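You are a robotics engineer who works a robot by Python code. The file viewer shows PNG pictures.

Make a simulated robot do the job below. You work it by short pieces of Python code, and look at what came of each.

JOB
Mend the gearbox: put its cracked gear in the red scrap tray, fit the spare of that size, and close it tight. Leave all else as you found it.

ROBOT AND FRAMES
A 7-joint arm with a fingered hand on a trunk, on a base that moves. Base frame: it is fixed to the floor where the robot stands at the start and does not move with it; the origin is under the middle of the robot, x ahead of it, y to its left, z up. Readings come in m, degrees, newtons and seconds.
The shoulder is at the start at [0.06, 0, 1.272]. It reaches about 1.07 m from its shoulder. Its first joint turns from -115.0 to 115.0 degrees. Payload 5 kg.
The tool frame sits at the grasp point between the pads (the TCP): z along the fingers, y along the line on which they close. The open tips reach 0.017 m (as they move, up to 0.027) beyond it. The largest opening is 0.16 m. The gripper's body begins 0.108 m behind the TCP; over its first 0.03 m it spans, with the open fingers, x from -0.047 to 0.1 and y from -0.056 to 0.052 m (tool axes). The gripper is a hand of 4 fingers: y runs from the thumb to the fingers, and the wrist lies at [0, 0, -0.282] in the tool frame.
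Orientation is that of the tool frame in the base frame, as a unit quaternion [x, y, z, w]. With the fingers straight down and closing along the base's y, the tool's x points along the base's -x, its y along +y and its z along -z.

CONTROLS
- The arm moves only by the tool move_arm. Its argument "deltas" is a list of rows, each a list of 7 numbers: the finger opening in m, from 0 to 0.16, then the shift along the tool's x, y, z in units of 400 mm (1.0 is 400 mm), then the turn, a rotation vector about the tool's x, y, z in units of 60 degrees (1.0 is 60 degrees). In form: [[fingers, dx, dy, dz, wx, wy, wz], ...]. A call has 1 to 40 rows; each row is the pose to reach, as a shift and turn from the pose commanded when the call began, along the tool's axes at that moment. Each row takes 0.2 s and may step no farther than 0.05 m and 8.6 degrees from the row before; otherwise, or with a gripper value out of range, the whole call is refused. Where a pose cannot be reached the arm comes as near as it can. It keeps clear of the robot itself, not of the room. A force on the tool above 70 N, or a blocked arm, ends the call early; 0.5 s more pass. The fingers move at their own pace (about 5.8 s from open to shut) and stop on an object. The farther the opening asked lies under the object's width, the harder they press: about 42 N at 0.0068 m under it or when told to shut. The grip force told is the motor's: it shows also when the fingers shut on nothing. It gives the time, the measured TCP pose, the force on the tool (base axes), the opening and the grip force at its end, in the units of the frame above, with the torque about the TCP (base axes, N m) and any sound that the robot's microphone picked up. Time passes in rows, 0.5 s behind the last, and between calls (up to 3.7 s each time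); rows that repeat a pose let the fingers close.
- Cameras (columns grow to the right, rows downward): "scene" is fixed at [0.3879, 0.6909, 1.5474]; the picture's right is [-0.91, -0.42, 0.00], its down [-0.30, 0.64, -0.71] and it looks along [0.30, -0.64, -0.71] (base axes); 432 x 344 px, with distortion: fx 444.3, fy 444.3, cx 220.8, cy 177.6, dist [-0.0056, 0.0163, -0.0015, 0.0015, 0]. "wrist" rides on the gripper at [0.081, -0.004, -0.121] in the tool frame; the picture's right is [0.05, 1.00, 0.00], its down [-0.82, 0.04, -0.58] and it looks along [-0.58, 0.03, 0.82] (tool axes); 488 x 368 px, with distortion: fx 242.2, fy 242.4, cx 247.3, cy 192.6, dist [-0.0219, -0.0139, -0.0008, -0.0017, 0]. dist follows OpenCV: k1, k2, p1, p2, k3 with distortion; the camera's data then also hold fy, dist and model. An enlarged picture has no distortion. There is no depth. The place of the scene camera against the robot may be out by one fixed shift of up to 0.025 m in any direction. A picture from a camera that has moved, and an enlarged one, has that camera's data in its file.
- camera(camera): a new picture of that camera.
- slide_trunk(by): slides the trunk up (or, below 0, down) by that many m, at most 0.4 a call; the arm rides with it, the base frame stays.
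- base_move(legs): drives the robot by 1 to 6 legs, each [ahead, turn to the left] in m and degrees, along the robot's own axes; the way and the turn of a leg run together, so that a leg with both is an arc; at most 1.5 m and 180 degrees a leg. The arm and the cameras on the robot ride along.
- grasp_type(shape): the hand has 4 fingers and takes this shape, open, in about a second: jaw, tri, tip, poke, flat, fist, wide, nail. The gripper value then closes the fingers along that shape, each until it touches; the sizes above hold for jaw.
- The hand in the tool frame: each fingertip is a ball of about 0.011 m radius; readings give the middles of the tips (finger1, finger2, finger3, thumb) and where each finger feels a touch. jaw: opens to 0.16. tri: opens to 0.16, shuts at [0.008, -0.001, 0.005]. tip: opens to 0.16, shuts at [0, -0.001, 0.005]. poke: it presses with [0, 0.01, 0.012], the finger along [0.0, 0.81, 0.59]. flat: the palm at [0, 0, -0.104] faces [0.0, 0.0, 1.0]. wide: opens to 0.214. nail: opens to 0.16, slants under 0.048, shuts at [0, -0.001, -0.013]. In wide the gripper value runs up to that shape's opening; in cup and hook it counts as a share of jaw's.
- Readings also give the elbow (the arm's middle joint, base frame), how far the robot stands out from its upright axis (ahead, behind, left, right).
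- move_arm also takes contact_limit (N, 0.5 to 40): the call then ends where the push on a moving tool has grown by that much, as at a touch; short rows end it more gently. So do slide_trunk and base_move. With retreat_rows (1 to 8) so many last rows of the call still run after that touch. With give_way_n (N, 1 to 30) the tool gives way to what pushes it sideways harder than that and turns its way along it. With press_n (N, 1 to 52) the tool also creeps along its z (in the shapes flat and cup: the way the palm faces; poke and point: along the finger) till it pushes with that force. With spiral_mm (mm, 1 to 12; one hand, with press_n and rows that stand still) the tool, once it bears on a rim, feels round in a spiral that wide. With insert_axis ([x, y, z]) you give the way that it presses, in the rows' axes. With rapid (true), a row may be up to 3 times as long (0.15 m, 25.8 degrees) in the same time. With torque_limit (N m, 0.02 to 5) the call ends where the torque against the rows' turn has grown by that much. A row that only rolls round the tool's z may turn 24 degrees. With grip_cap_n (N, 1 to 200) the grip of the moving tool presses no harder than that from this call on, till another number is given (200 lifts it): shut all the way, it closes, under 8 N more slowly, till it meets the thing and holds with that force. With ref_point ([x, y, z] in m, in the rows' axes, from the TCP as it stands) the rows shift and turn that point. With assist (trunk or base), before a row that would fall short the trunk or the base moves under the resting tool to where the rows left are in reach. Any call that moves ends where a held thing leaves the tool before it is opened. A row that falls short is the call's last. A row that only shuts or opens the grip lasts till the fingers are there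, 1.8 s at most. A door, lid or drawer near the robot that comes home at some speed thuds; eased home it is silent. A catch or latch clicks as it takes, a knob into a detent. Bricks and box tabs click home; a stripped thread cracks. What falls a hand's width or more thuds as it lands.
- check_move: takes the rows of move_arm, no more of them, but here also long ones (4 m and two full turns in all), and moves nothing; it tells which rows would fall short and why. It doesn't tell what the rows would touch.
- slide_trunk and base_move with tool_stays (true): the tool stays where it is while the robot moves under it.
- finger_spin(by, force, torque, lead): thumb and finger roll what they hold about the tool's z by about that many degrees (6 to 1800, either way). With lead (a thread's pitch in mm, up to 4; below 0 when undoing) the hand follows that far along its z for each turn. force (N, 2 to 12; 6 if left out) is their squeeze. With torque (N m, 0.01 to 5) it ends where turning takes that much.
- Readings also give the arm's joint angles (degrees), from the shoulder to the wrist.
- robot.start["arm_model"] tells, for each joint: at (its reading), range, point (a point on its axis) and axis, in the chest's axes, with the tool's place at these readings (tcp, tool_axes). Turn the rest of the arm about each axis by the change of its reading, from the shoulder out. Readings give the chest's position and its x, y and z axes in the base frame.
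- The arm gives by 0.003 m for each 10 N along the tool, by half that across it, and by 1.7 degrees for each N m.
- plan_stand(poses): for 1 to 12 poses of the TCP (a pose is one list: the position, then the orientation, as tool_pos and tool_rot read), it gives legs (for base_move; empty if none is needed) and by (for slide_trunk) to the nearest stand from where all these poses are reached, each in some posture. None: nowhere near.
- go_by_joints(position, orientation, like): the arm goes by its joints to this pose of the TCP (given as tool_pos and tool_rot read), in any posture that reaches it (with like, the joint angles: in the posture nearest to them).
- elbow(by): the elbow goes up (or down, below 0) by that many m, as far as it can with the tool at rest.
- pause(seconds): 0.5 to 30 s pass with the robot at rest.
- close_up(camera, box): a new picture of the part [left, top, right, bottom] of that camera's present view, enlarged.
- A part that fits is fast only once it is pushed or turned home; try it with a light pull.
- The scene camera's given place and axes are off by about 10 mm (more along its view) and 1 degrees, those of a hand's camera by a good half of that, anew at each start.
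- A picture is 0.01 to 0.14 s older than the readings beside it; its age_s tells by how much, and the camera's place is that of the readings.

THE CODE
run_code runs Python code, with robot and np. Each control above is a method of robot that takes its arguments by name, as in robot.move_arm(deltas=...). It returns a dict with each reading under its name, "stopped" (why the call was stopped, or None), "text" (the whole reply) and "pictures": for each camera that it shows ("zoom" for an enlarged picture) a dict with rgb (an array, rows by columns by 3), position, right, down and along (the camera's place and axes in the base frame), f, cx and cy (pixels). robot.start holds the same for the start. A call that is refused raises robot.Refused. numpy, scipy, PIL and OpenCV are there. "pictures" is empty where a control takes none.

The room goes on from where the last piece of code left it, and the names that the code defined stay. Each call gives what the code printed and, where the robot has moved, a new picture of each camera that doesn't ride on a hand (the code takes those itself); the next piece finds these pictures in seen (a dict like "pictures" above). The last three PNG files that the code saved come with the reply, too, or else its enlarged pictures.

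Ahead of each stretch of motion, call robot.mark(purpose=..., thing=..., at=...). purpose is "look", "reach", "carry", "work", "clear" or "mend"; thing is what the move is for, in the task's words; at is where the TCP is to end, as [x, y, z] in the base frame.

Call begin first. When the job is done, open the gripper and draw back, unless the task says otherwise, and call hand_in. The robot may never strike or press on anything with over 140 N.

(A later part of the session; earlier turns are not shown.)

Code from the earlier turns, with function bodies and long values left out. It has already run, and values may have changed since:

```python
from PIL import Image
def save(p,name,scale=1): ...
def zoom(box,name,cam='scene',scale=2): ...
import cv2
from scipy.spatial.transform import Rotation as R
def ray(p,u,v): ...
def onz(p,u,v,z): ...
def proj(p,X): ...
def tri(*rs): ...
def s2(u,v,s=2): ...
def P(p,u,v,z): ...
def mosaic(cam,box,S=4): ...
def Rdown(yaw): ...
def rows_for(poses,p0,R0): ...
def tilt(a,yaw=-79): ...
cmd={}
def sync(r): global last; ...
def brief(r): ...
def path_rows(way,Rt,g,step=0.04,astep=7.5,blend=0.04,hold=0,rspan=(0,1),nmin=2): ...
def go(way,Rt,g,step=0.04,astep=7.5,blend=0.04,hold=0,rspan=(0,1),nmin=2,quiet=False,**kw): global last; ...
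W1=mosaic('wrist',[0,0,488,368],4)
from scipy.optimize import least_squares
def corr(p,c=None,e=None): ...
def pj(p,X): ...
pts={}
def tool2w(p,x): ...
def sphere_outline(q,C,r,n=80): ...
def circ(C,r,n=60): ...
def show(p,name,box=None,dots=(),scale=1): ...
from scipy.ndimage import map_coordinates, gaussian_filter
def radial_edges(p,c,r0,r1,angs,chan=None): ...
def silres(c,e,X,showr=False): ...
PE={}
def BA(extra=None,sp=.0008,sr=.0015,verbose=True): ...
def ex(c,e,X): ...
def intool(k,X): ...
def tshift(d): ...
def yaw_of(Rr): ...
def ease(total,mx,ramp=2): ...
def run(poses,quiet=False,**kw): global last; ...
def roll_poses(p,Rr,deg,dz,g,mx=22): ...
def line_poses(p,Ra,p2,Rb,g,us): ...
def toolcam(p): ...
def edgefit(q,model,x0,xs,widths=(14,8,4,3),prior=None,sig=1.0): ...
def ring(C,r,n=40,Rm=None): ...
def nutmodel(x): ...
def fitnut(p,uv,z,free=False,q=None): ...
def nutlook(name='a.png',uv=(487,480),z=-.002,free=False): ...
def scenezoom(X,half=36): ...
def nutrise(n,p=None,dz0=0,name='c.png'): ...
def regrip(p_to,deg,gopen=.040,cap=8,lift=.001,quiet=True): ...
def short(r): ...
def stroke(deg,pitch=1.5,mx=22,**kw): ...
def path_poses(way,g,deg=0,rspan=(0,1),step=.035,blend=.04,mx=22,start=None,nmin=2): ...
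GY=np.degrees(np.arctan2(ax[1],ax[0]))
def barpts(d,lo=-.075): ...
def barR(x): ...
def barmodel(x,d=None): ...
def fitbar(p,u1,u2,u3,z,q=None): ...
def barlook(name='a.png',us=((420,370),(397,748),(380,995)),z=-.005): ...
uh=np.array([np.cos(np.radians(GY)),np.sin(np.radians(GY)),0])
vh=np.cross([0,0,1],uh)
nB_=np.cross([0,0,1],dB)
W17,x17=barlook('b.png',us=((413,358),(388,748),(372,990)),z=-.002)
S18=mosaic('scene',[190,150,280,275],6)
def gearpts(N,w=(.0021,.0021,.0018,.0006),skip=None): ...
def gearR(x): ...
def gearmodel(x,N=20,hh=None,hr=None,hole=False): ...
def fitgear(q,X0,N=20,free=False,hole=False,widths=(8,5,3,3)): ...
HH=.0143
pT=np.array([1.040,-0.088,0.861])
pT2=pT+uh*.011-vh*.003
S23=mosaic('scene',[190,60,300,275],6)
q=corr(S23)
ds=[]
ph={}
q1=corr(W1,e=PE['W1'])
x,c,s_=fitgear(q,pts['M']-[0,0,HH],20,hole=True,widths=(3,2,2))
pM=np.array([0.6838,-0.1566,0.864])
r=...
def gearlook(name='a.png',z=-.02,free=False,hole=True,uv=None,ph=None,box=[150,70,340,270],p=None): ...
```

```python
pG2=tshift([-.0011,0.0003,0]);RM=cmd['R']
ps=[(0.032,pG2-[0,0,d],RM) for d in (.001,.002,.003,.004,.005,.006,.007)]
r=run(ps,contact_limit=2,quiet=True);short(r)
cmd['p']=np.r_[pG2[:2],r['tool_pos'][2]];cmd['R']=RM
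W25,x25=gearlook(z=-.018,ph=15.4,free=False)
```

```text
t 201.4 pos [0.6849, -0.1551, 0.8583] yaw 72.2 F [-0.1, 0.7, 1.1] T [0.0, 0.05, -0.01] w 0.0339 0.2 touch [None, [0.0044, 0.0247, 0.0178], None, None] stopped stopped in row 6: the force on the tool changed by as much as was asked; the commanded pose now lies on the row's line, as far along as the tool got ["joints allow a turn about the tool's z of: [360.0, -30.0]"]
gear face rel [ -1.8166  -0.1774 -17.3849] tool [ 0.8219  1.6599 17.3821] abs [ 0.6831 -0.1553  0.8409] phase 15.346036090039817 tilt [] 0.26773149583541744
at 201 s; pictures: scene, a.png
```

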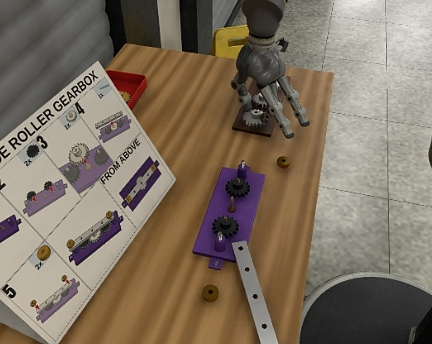

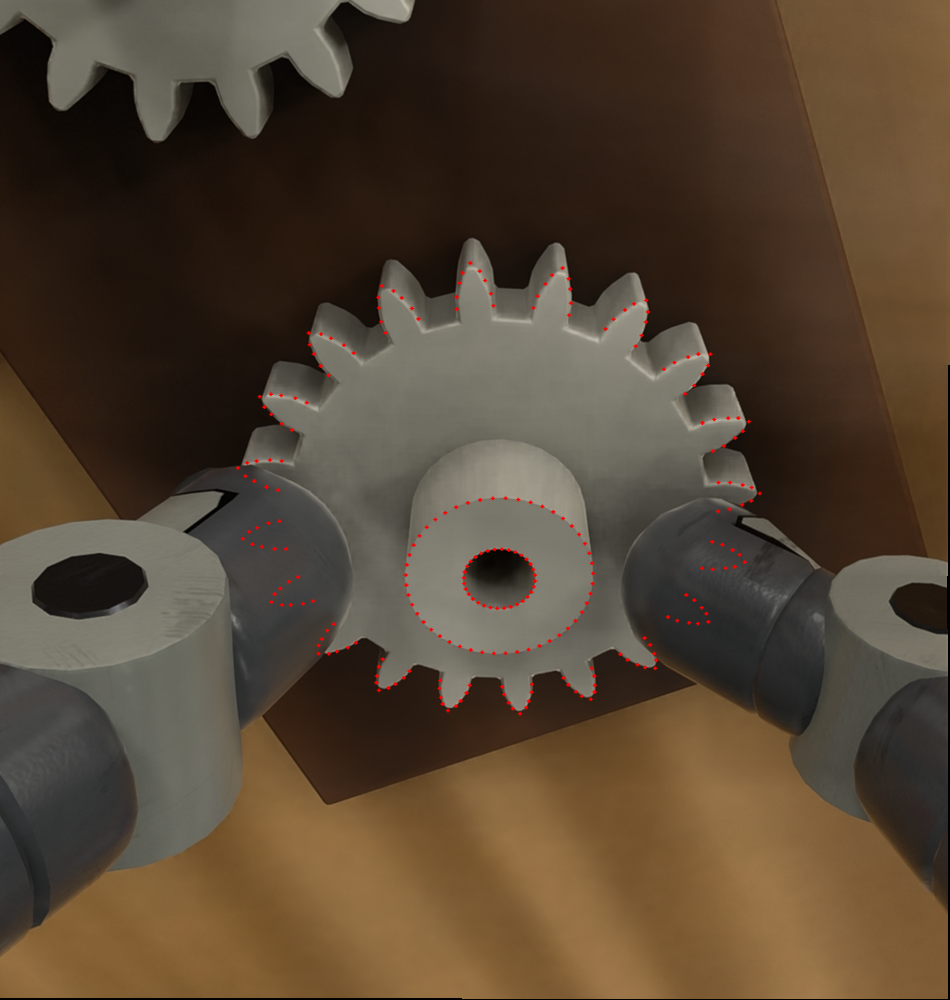

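```python
p=tshift([0.0002,.0012,0])
r=run([(0.0,p,RM)]*4,grip_cap_n=12,quiet=True);short(r)
W26,x26=gearlook(z=-.018,ph=15.4,free=True)
if .015<r['grip_width']<.023 and r['finger_force']>8 and np.abs(np.degrees(x26[4:])).max()<4:
    dyaw=29.3+(15.4-(np.degrees(x26[3])-GY)%18+9)%18-9
    Rf=Rdown(72.3+dyaw);off=R.from_euler('z',dyaw,degrees=True).apply(x26[:3])
    pF=np.array([pts['p2'][0]-off[0],pts['p2'][1]-off[1],0.9045])
    robot.mark(purpose='carry',thing='spare gear, onto the middle shaft',at=[pF[0],pF[1],0.863])
    r=go([cmd['p']+[0,0,.07],[pF[0]+.003,pF[1]-.005,.928],pF],Rf,0.0,step=.03,blend=.03,rspan=(.15,.9),hold=4,quiet=True);short(r)
    W27,x27=gearlook('b.png',z=-.018,ph=8.7,free=True,box=[150,70,340,280])
    S27=scenezoom(pts['p2'],36);save(S27,'c.png',2)
```

```text
t 202.7 pos [0.6826, -0.1559, 0.8584] yaw 72.2 F [0.21, -0.35, 1.58] T [-0.02, -0.06, -0.04] w 0.018 12.4 touch [None, [0.0014, 0.0105, 0.0051], None, [-0.0004, -0.014, 0.0068]] stopped None ["joints allow a turn about the tool's z of: [360.0, -30.0]"]
gear face rel [  1.9283  -1.2702 -16.9463] tool [ 0.7214 -2.1919 16.9464] abs [ 0.6845 -0.1572  0.8415] phase 16.372943903998703 tilt [-0.064   0.4466] 0.2577047701879372
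t 206.7 pos [0.6092, 0.1439, 0.9047] yaw 100.6 F [0.02, -0.09, -0.71] T [0.01, -0.02, 0.01] w 0.0179 12.4 touch [None, [0.0009, 0.0098, 0.0061], None, [-0.0008, -0.0121, 0.0059]] stopped None ["joints allow a turn about the tool's z of: [360.0, -40.0]"]
gear face rel [  2.555   -0.0809 -18.9883] tool [ 0.5717 -2.4677 18.9914] abs [0.6118 0.1438 0.8857] phase 9.943230542823585 tilt [-0.1724  0.5609] 0.27256731502463954
at 207 s; pictures: scene, a.png, b.png, c.png
```

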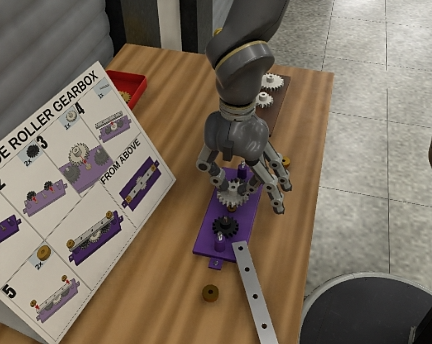

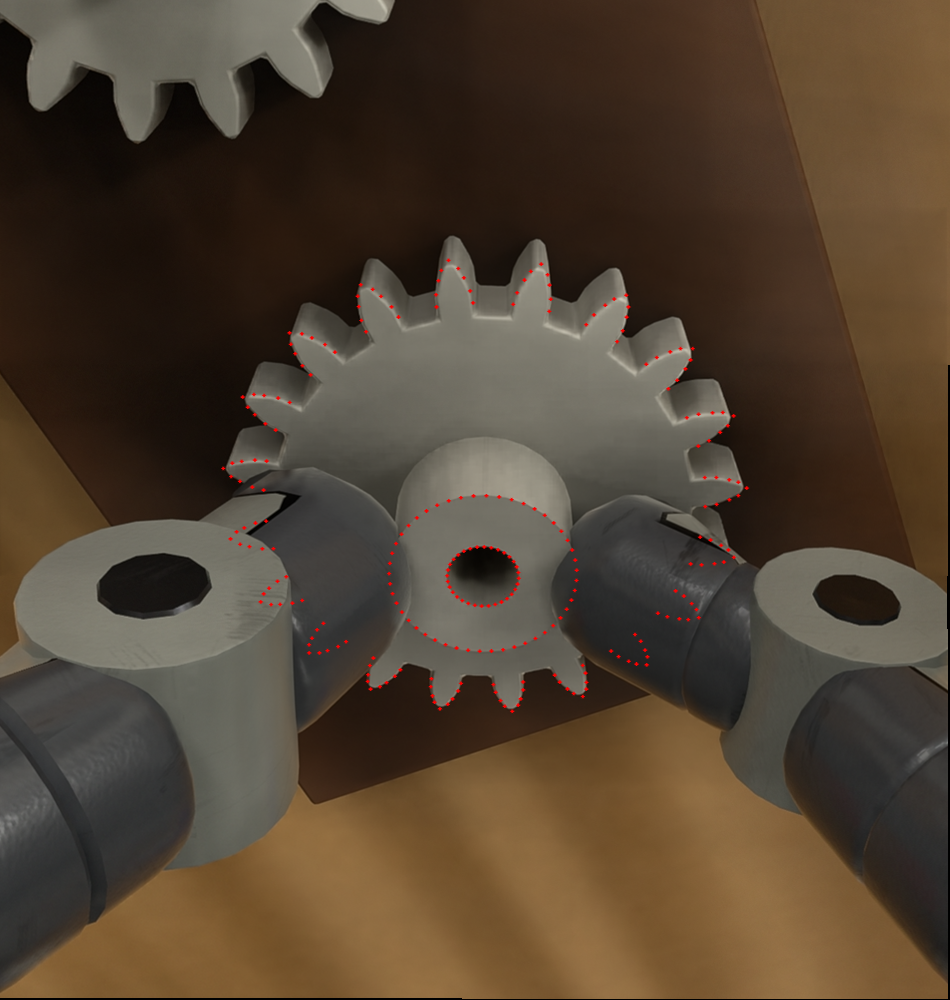

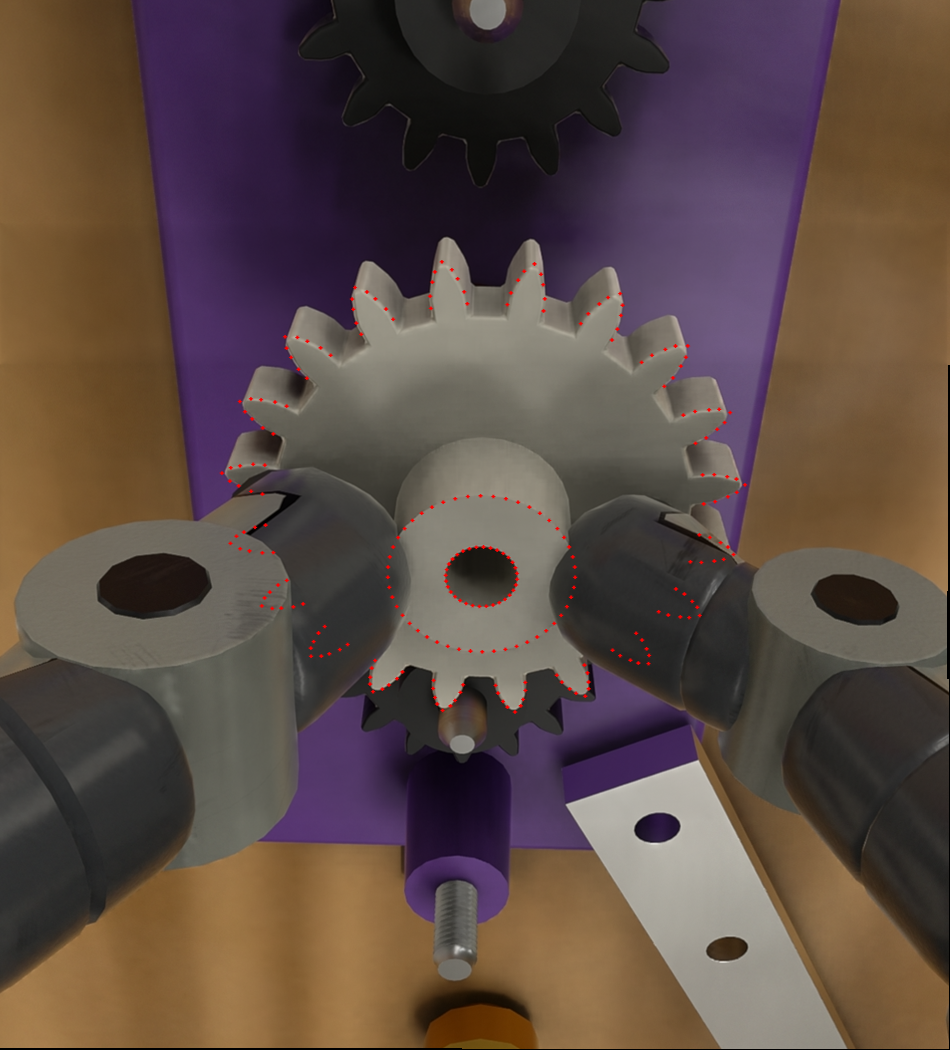

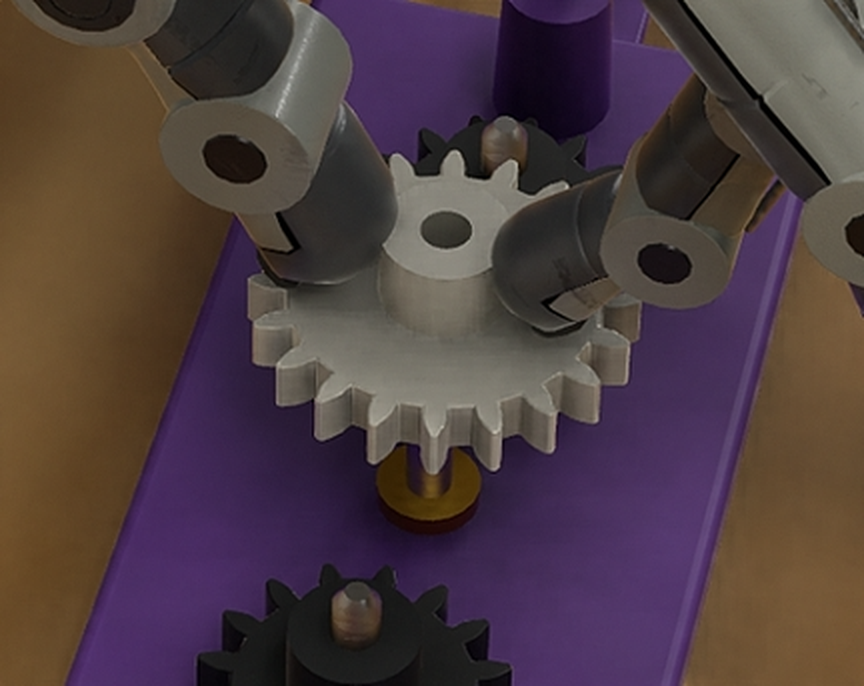

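```python
def truepose(p,o):
    X=np.array([pts[k] for k in o]);uv=np.array(list(o.values()))
    s=least_squares(lambda e:np.r_[(pj(corr(p,e=e),X)-uv).ravel()/.7,e[:3]/.001,e[3:]/.002],np.zeros(6),x_scale=.001)
    print('pose error',s.x*1000,'res',np.abs(s.fun[:-6]).max()*.7);return s.x
e=truepose(W27,{'p1':(487,11.5),'p3':(462,744),'stB':(454.5,968),'bh':(657,827.5),'bc1':(566,804),'bc2':(699,760)})
X,d=tri(ray(corr(W27,e=e),481.5,576),ray(corr(S27),*s2(446.5,229.5)));print(X,d,'off',(X-pts['p2'])*1000,'true tcp',W27['tp']+e[:3],'cmd',cmd['p'])
print('bottom',X+gearR(x27).apply([0,0,-.0245])-pts['p2'])
```

```text
pose error [-0.7772  0.6359  0.6688  0.9031 -1.0221 -0.3204] res 1.366976704936178
[0.611  0.1444 0.9006] [0.00011588423490306266, 0.00011588423490296361] off [-1.7027  0.5804 30.2778] true tcp [0.6084 0.1445 0.9054] cmd [0.6104 0.144  0.9045]
bottom [-0.0019  0.0005  0.0058]
at 207 s; pictures: none, as the robot has not moved
```

```python
pF=cmd['p']+[.0014,-.0004,0];Rf=R.from_euler('z',-1.2,degrees=True)*cmd['R']
robot.mark(purpose='carry',thing='spare gear, onto the middle shaft',at=[pF[0],pF[1],0.863])
ps=[(0.0,pF-[0,0,d/1000],Rf) for d in (1.5,3.5,5.5,7.5,9.5,12,15,19,23,27,30,32,34,36,38,40,41.5,43,44)]
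r=run(ps,contact_limit=4,quiet=True);short(r)
cmd['p']=np.r_[pF[:2],r['tool_pos'][2]] if r['stopped'] else cmd['p'];cmd['R']=Rf
W28,x28=gearlook('b.png',z=-.018,ph=8.7,free=True,uv=(481.5,576),hole=False)
S28=scenezoom(pts['p2']-[0,0,.015],36);save(S28,'c.png',2)
```

```text
t 210.9 pos [0.6114, 0.1448, 0.8653] yaw 99.5 F [-1.3, 0.0, -0.3] T [0.01, -0.03, -0.02] w 0.0171 11.9 touch [None, [0.0013, 0.0101, 0.0066], None, [-0.0015, -0.0123, 0.0063]] stopped stopped in row 18: the force on the tool changed by as much as was asked; the commanded pose now lies on the row's line, as far along as the tool got ["joints allow a turn about the tool's z of: [360.0, -50.0]"]
gear face rel [  1.0941  -1.5616 -18.8395] tool [ 1.8026 -0.8415 18.831 ] abs [0.6125 0.1432 0.8465] phase 9.282904988412128 tilt [-0.138   0.2784] 0.3062191190876631
at 211 s; pictures: scene, b.png, c.png
```

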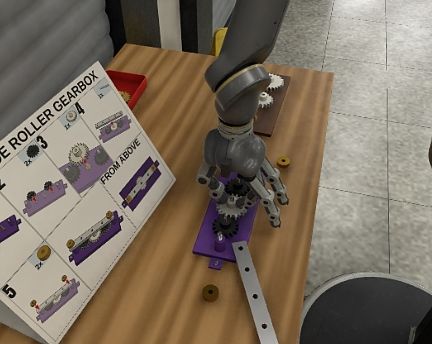

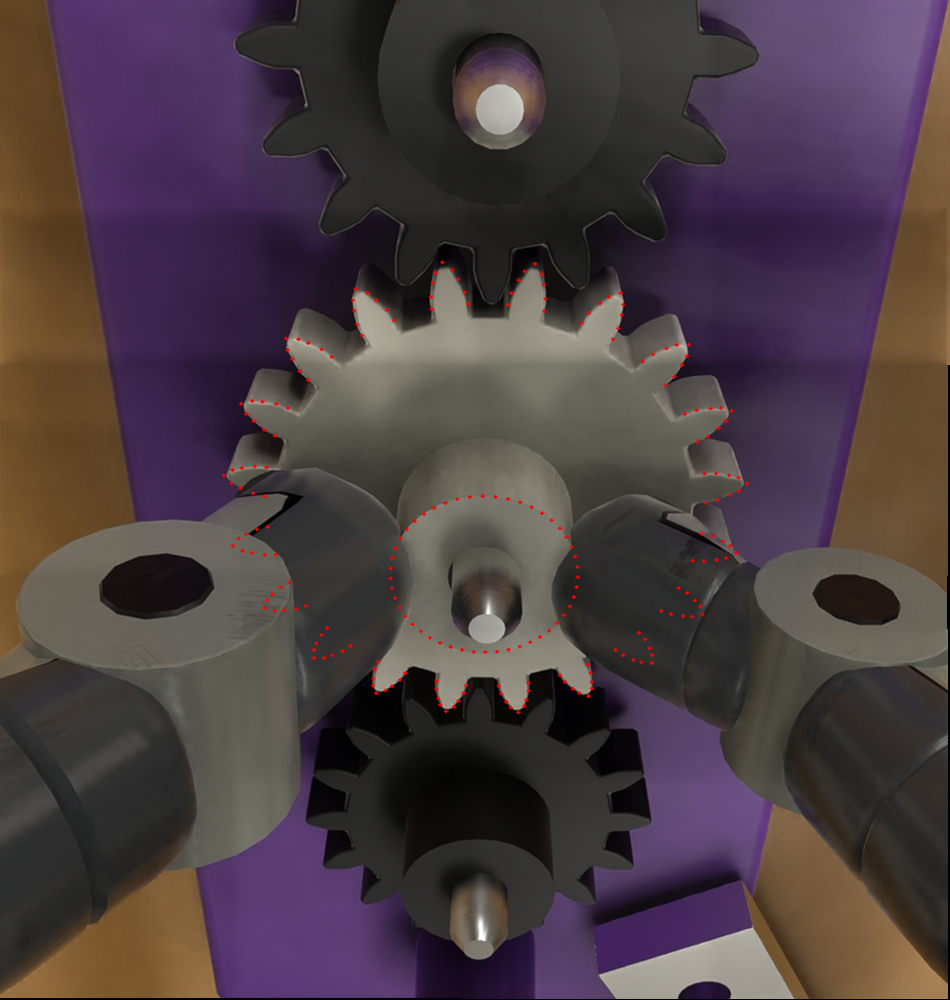

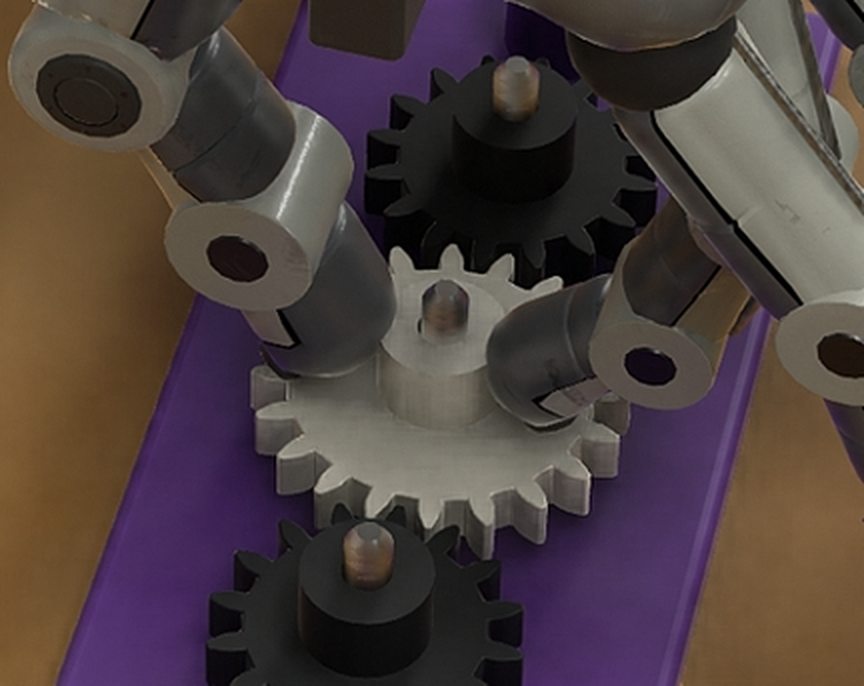

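```python
robot.mark(purpose='clear',thing='spare gear',at=[cmd['p'][0],cmd['p'][1],0.912])
ps=[(0.034,cmd['p'],cmd['R'])]+path_poses([[cmd['p'][0],cmd['p'][1],.912]],0.05,step=.02)
r=run(ps,quiet=True);short(r)
r=robot.grasp_type(shape='jaw');last=r
S29=mosaic('scene',[190,150,280,275],6)
W29=mosaic('wrist',[160,0,340,280],5)
a=np.hstack([S18['rgb'][140:560,110:400],S29['rgb'][140:560,110:400]])
Image.fromarray(cv2.resize(a,None,fx=2.5,fy=2.5,interpolation=cv2.INTER_CUBIC)).save('a.png')
for S_ in (S18,S29):
    q=corr(S_);f=lambda x: gearmodel(np.r_[np.r_[pts['p2'][:2],x[1]]+x[0]*q['right'],x[2]],20)
    print(edgefit(q,f,[0,.845,np.radians(GY+9)],[.001,.001,.03],widths=(3,2,2)))
show(W29,'b.png',scale=.7)
```

```text
t 213.1 pos [0.6121, 0.1449, 0.9125] yaw 99.5 F [0.3, -0.1, 1.3] T [-0.02, -0.02, 0.02] w 0.0501 0.1 touch None stopped None ["joints allow a turn about the tool's z of: [360.0, -40.0]"]
(array([0.0001, 0.8465, 1.9263]), 0.3034482409279089)
(array([-0.0001,  0.8466,  1.933 ]), 0.2863334469582346)
at 214 s; pictures: scene, a.png, b.png
```

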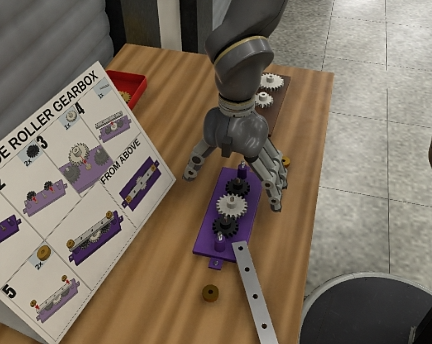

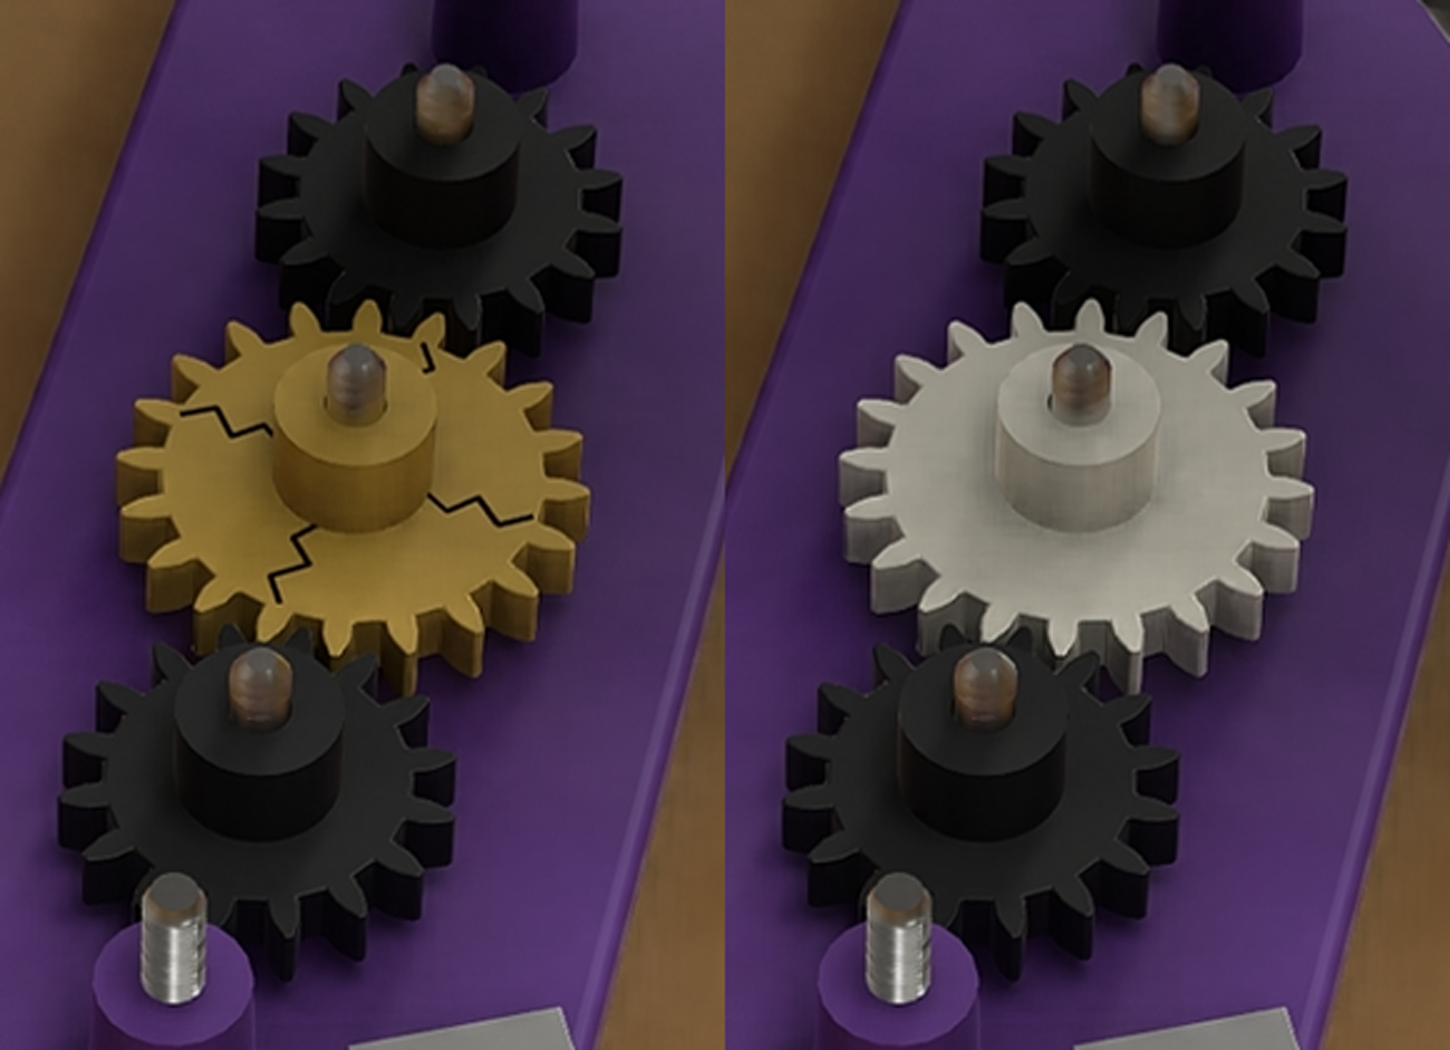

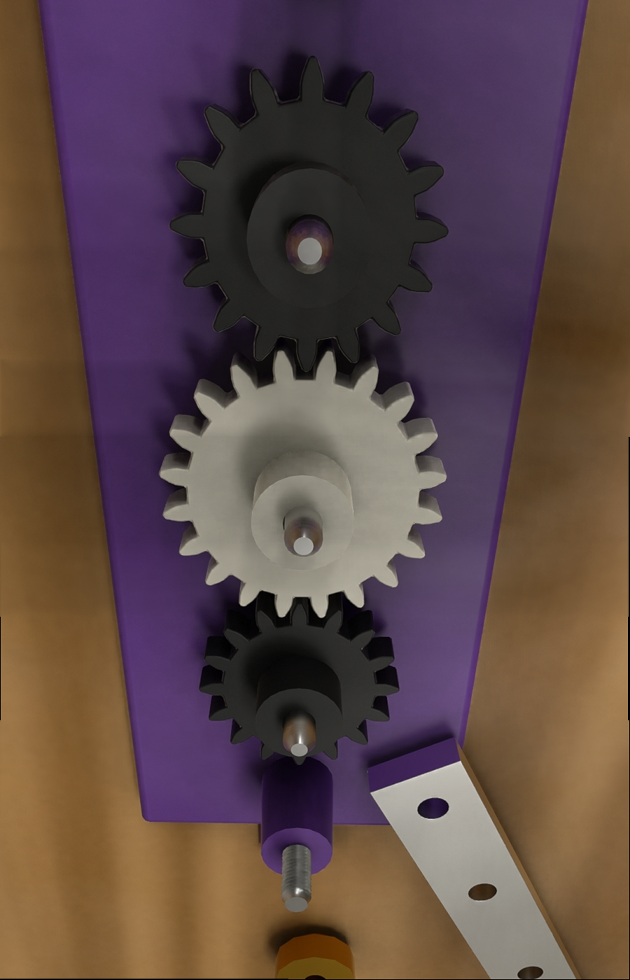

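```python
Rbar2=R.from_rotvec(nB_*2.3,degrees=True)*Rdown(128.9)
pb=np.array([0.4905,0.3100,0.8445])
robot.mark(purpose='reach',thing='bridge bar',at=[pb[0],pb[1],0.84])
rows,pe,Re=path_rows([[pb[0],pb[1],.915],pb+[0,0,.03]],Rbar2,0.04,step=.025,blend=.04,nmin=17)
rows+=rows_for([(0.04,pb+[0,0,d],Rbar2) for d in (.024,.017,.010,.005,.002,0,0,0)],cmd['p'],cmd['R'])
r=robot.move_arm(deltas=rows);last=r;short(r);cmd['p']=pb;cmd['R']=Rbar2
def fitbar2(p,x0):
    q=toolcam(p)
    x,c=edgefit(q,barmodel,x0,[.001]*3+[.02]*3,widths=(20,14,8,4,3),prior=lambda x:[x[5]/.03])
    print('bar rel',x[:3]*1000,'tool',R.from_quat(p['tq']).inv().apply(x[:3])*1000,'abs',x[:3]+p['tp'],'ypr',np.degrees(x[3:]),c)
    show(p,'a.png',dots=[pj(q,barmodel(x)[0])]);return x
W30=mosaic('wrist',[150,0,345,330],4)
x30=fitbar2(W30,np.r_[x17[:3]+W17['tp']-W30['tp'],x17[3:]])
```

```text
t 219.1 pos [0.4921, 0.3099, 0.843] yaw 128.6 F [0.39, 0.24, -0.43] T [-0.01, 0.03, 0.01] w 0.0415 0.0 touch None stopped None ["joints allow a turn about the tool's z of: [360.0, -50.0]"]
bar rel [-1.1166 -1.951  -1.8118] tool [0.7539 2.1011 1.8312] abs [0.491  0.3079 0.8412] ypr [130.8006   4.6211  -4.7048] 0.1116775553614297
at 219 s; pictures: scene, a.png
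```

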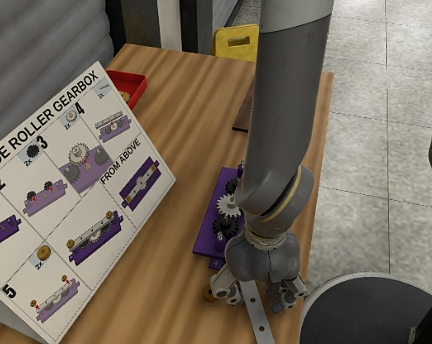

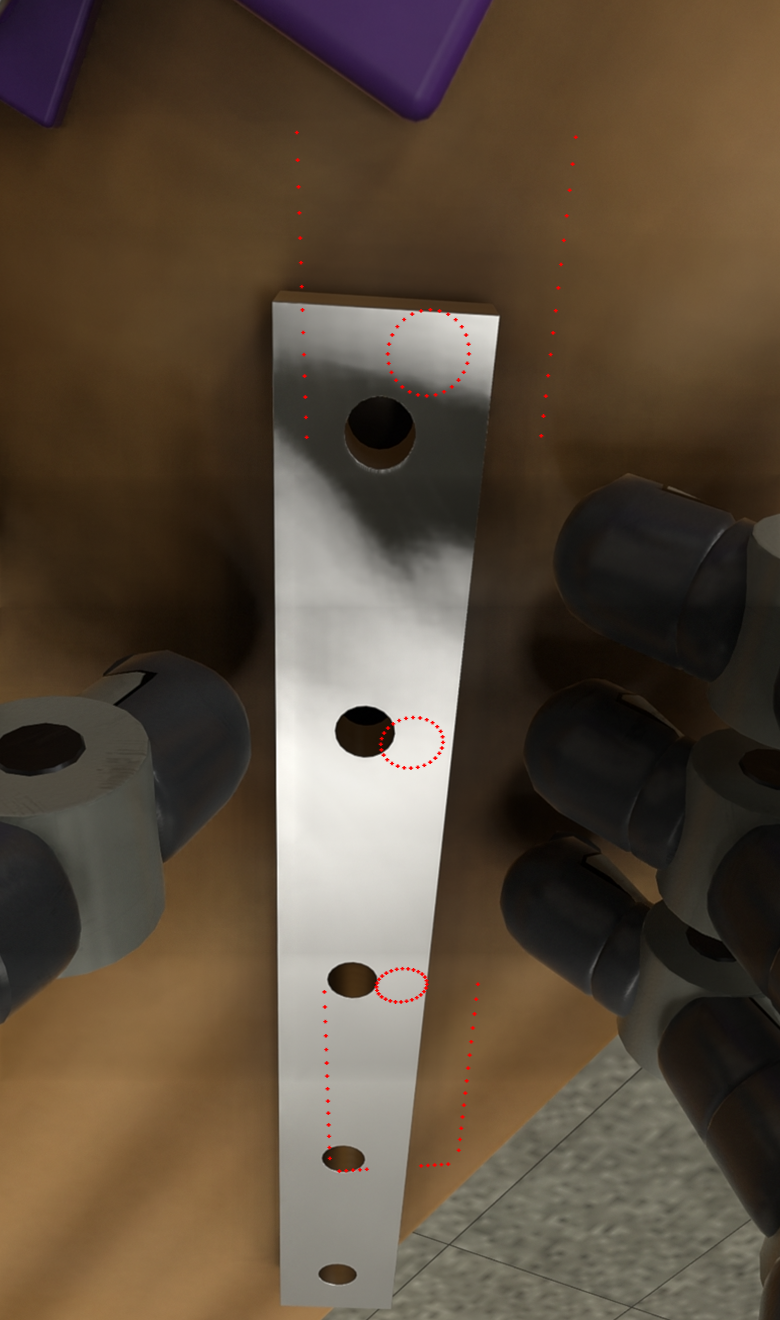

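```python
print(r['text'])
W31=mosaic('wrist',[0,0,488,368],3)
x31,c=fitbar(W30,(365,731),(352,979),(343,1158.5),-.012)
print(x31[:3]*1000,x31[:3]+W30['tp'],np.degrees(x31[3:]),c)
show(W31,'a.png',dots=[pj(toolcam(W31),barmodel(x31)[0])])
S31=mosaic('scene',[170,140,340,344],4);show(S31,'b.png',scale=1.5)
```

```text
time_s: 219.1
tool_pos: [0.4921, 0.3099, 0.843]
tool_rot: [0.901, -0.433, 0.019, 0.006]
force: [-0.2, 0.2, -0.7]
mean force: [0.39, 0.24, -0.43]
ft_torque: [-0.01, 0.03, 0.01]
grip_width: 0.0415
finger_force: 0.0
shape: jaw
fingertips: [[0.0299, 0.0295, 0.0057], [0.0002, 0.0299, 0.0059], [-0.0297, 0.0305, 0.0057], [0.0004, -0.0335, 0.0039]]
joint angles: [-24.3, 51.6, 26.5, 122.4, -76.8, 28.1, -116.6]
elbow: [0.4951, 0.1482, 1.4856]
joints allow a turn about the tool's z of: [360.0, -50.0]
trunk travel left (down, up): [-0.88, 0.11]
robot x, y, heading: [0.1459, 0.0003, 0.1]
stands out: [0.433, 0.302, 0.378, 0.345]
chest position: [0.1465, 0.0001, 1.2717]
chest axes: [[1.0, 0.0012, 0.0], [-0.0012, 1.0, -0.0002], [0.0, 0.0002, 1.0]]
[-32.1457  47.914  -11.1536] [0.46   0.3578 0.8318] [128.6839   0.1188   0.0664] 0.014621921987111305
at 219 s; pictures: a.png, b.png
```

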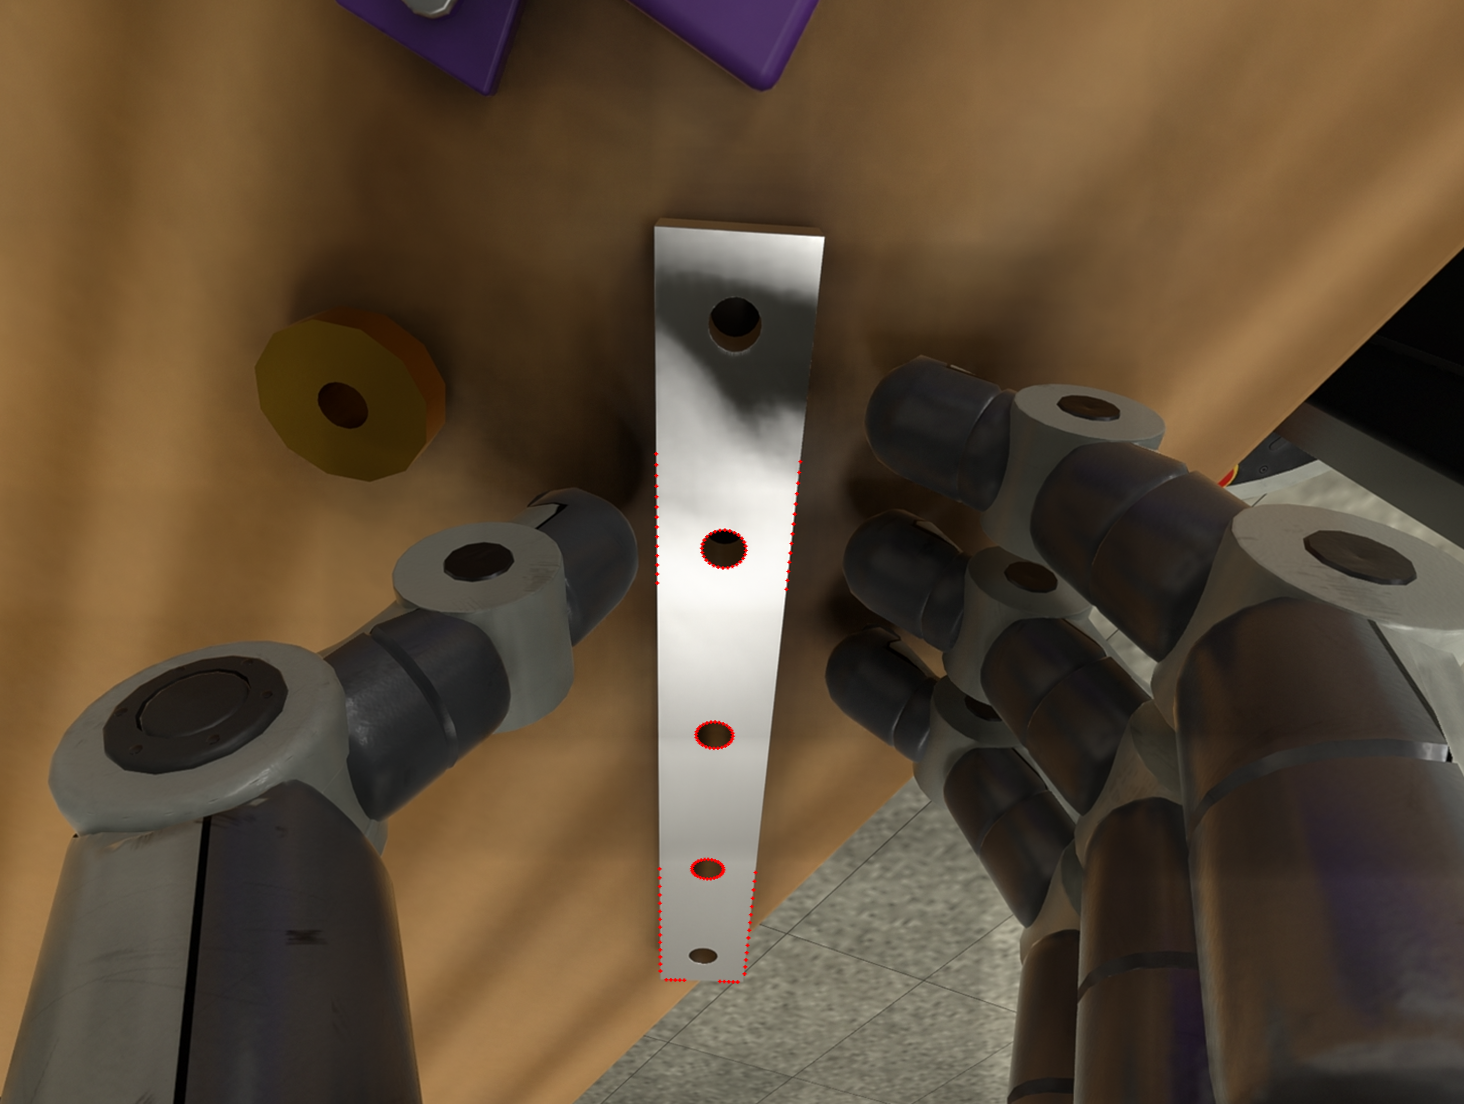

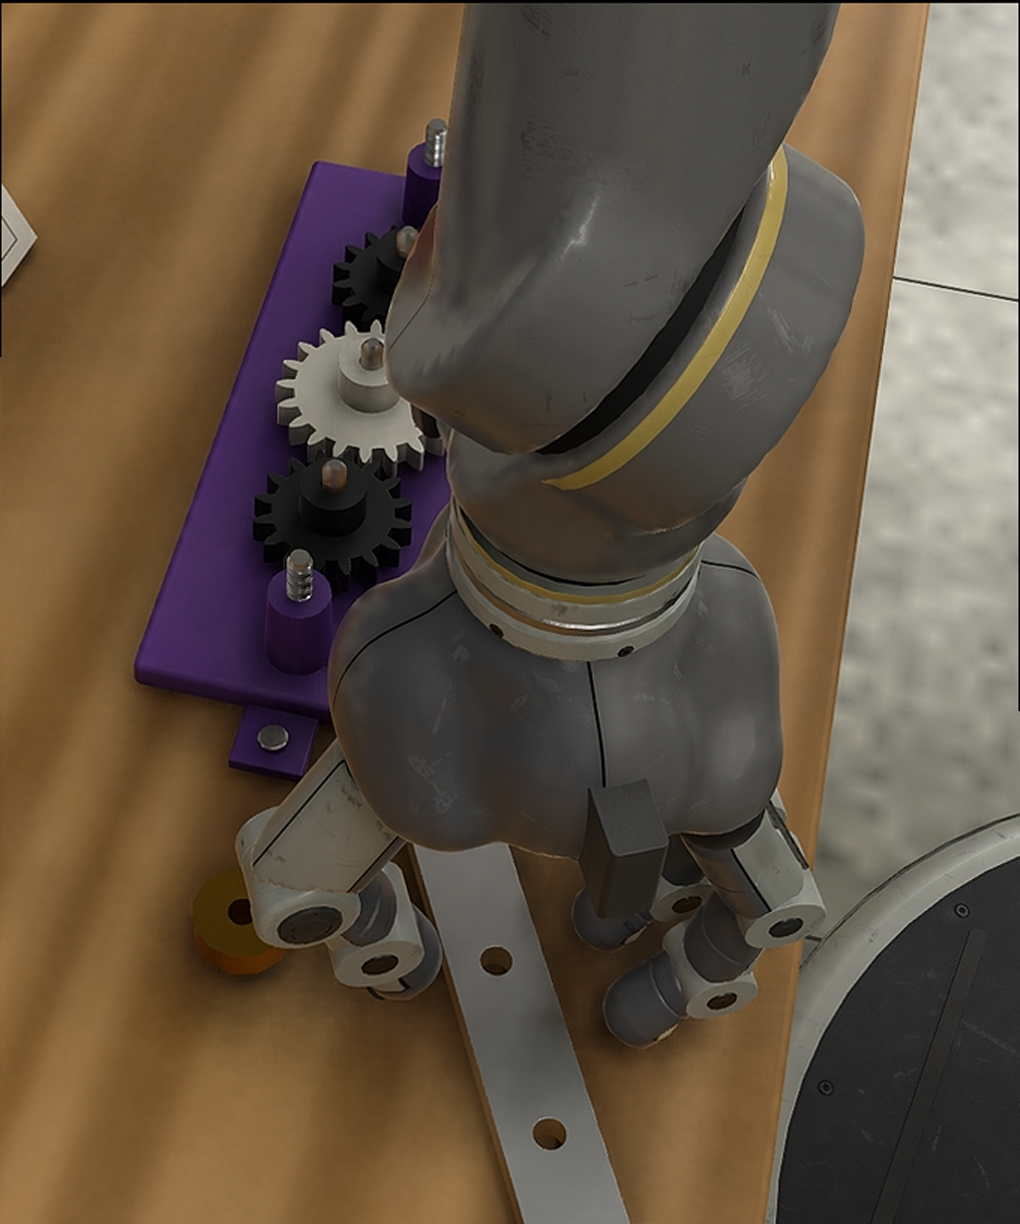

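```python
pb=np.array([0.4597,0.3580,0.860]);Rb=Rdown(128.8)
robot.mark(purpose='mend',thing='bridge bar, which has shifted',at=[pb[0],pb[1],0.835])
r=go([cmd['p']+[0,0,.018],pb],Rb,0.055,step=.02,blend=.015,quiet=True);short(r)
r=robot.grasp_type(shape='nail');last=r
r=go([pb-[0,0,.008]],Rb,0.038,nmin=12,hold=3);
W32=mosaic('wrist',[100,0,400,330],4)
x32=fitbar2(W32,np.r_[x31[:3]+W30['tp']-W32['tp'],x31[3:]])
save(robot.close_up(camera='scene',box=[205,265,305,344])['pictures']['zoom'],'b.png',2)
```

```text
t 220.6 pos [0.4605, 0.3583, 0.8588] yaw 128.7 F [0.1, 0.4, -0.6] T [-0.01, 0.0, 0.02] w 0.0544 0.1 touch None stopped None ["joints allow a turn about the tool's z of: [360.0, -50.0]"]
15 rows; aim [0.4597 0.358  0.852 ]
time_s: 227.3
tool_pos: [0.4608, 0.3582, 0.8512]
tool_rot: [0.901, -0.433, 0.002, -0.002]
force: [0.4, 0.1, 0.0]
mean force: [-0.02, -0.26, -0.13]
ft_torque: [-0.01, 0.01, 0.02]
grip_width: 0.0378
finger_force: 0.2
shape: nail
fingertips: [[0.0299, 0.125, -0.0157], [0.0008, 0.0302, -0.0113], [-0.0302, 0.1218, -0.0133], [0.0002, -0.0324, -0.014]]
joint angles: [-27.5, 52.5, 30.1, 120.0, -73.7, 30.2, -116.0]
joints allow a turn about the tool's z of: [360.0, -50.0]
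yaw,tilts [128.6645  -0.3059   0.1073] stopped: None
--
bar rel [ -1.7056  -1.7109 -20.2853] tool [ 0.2324  2.5089 20.2727] abs [0.4591 0.3565 0.8309] ypr [128.6271   0.126   -0.2021] 0.03156187096956661
at 227 s; pictures: scene, a.png, b.png
```

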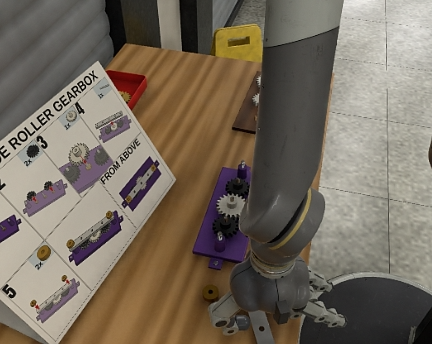

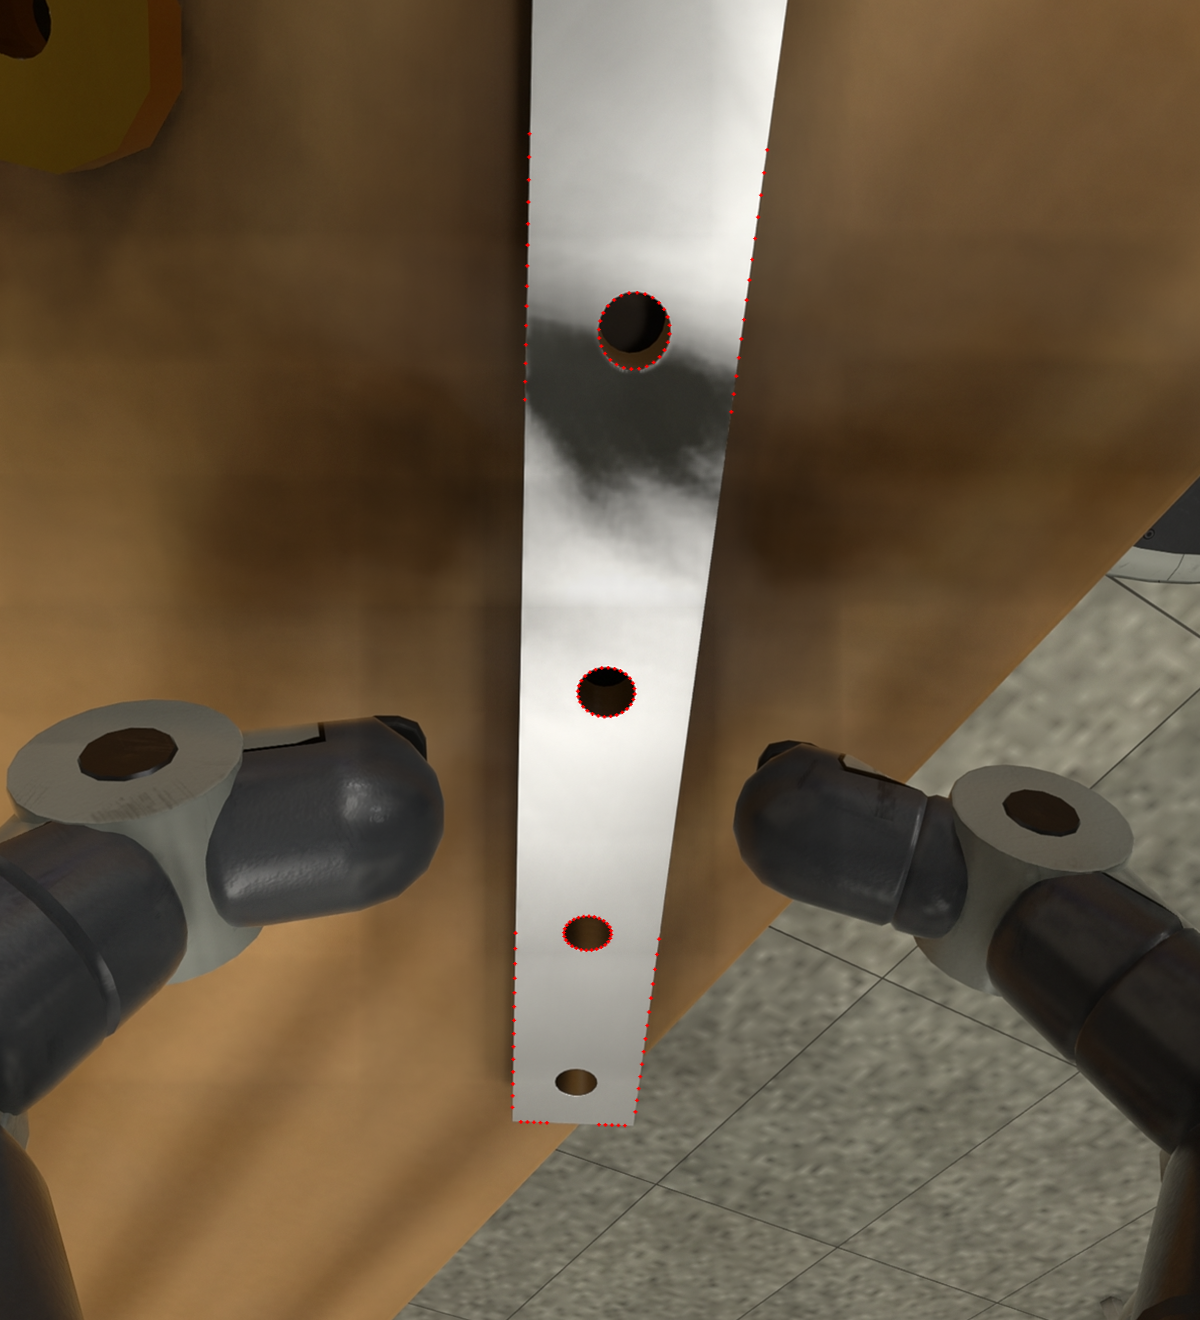

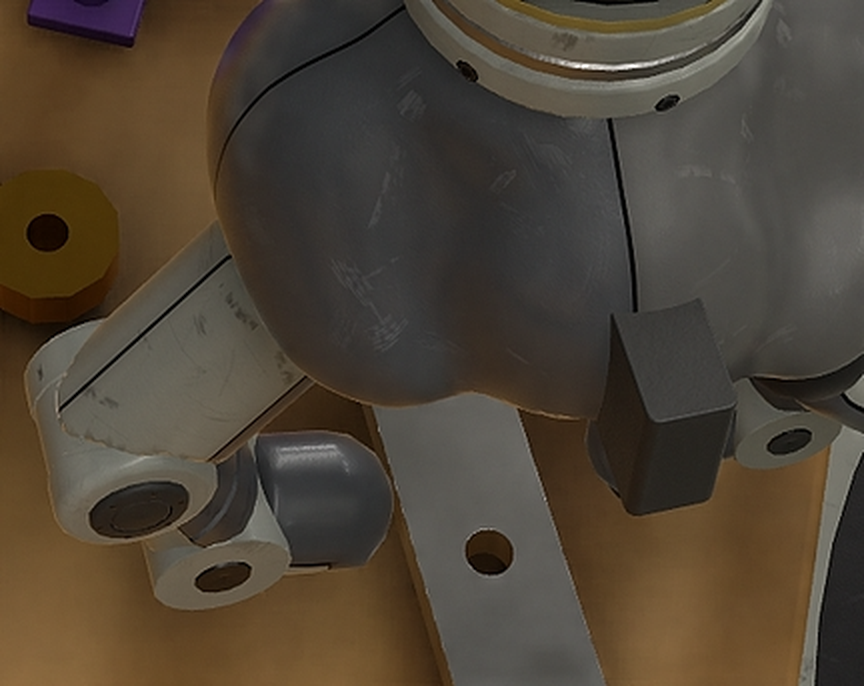

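```python
pb2=tshift([0.0002,.0019,0]);pb2[2]=.8265
robot.mark(purpose='reach',thing='bridge bar',at=[pb2[0],pb2[1],0.823])
r=go([pb2+[0,0,.015],pb2],Rb,0.038,step=.008,blend=.008,contact_limit=4,hold=1,quiet=True);short(r)
W33=mosaic('wrist',[100,0,400,340],4)
x33=fitbar2(W33,np.r_[x32[:3]+W32['tp']-W33['tp'],x32[3:]])
t33=R.from_quat(W33['tq']).inv().apply(x33[:3])
if not r['stopped'] and abs(t33[0])<.002 and abs(t33[1])<.0025:
    r=run([(0.038,cmd['p'],cmd['R'])]*4,press_n=3,quiet=True);short(r)
    r=run([(0.0,cmd['p'],cmd['R'])]*5,press_n=3,grip_cap_n=12)
    W34=mosaic('wrist',[100,0,400,340],4)
    x34=fitbar2(W34,np.r_[x33[:3]+W33['tp']-W34['tp'],x33[3:]])
```

```text
t 229.0 pos [0.4581, 0.3576, 0.8267] yaw 128.7 F [0.0, -0.3, -0.8] T [-0.01, -0.02, 0.02] w 0.0378 0.0 touch None stopped None ["joints allow a turn about the tool's z of: [360.0, -60.0]"]
bar rel [ 1.1884 -0.8393  4.9075] tool [ 1.4069 -0.4298 -4.9027] abs [0.4593 0.3568 0.8316] ypr [128.736    0.1763  -0.0146] 0.2460953956245474
t 230.1 pos [0.4586, 0.3577, 0.8224] yaw 128.7 F [-0.04, 0.15, -0.24] T [0.0, 0.01, -0.01] w 0.0378 0.0 touch None stopped None ["joints allow a turn about the tool's z of: [360.0, -60.0]"]
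5 rows; aim [0.4586 0.3577 0.8224]
time_s: 232.4
tool_pos: [0.4598, 0.3575, 0.822]
tool_rot: [0.901, -0.433, 0.004, -0.002]
force: [-0.4, -0.1, 2.8]
mean force: [-0.6, -0.57, 2.49]
ft_torque: [0.04, -0.01, 0.02]
grip_width: 0.022
finger_force: 4.9
shape: nail
fingertips: [[0.0306, 0.1124, -0.0048], [-0.0004, 0.0198, -0.0119], [-0.0297, 0.1154, -0.0062], [-0.0005, -0.025, -0.0144]]
touch: [-, [-0.0001, 0.0127, -0.0084], -, [-0.0002, -0.0152, -0.0087]]
joint angles: [-30.4, 55.9, 26.5, 118.5, -77.3, 27.0, -110.8]
joints allow a turn about the tool's z of: [360.0, -60.0]
yaw,tilts [128.6643  -0.5126   0.008 ] stopped: None
--
bar rel [0.0573 1.8474 8.3905] tool [-1.3607 -1.2582 -8.3894] abs [0.4599 0.3593 0.8304] ypr [128.5471   0.1651  -0.0129] 0.2401683584853856
at 232 s; pictures: scene, a.png
```

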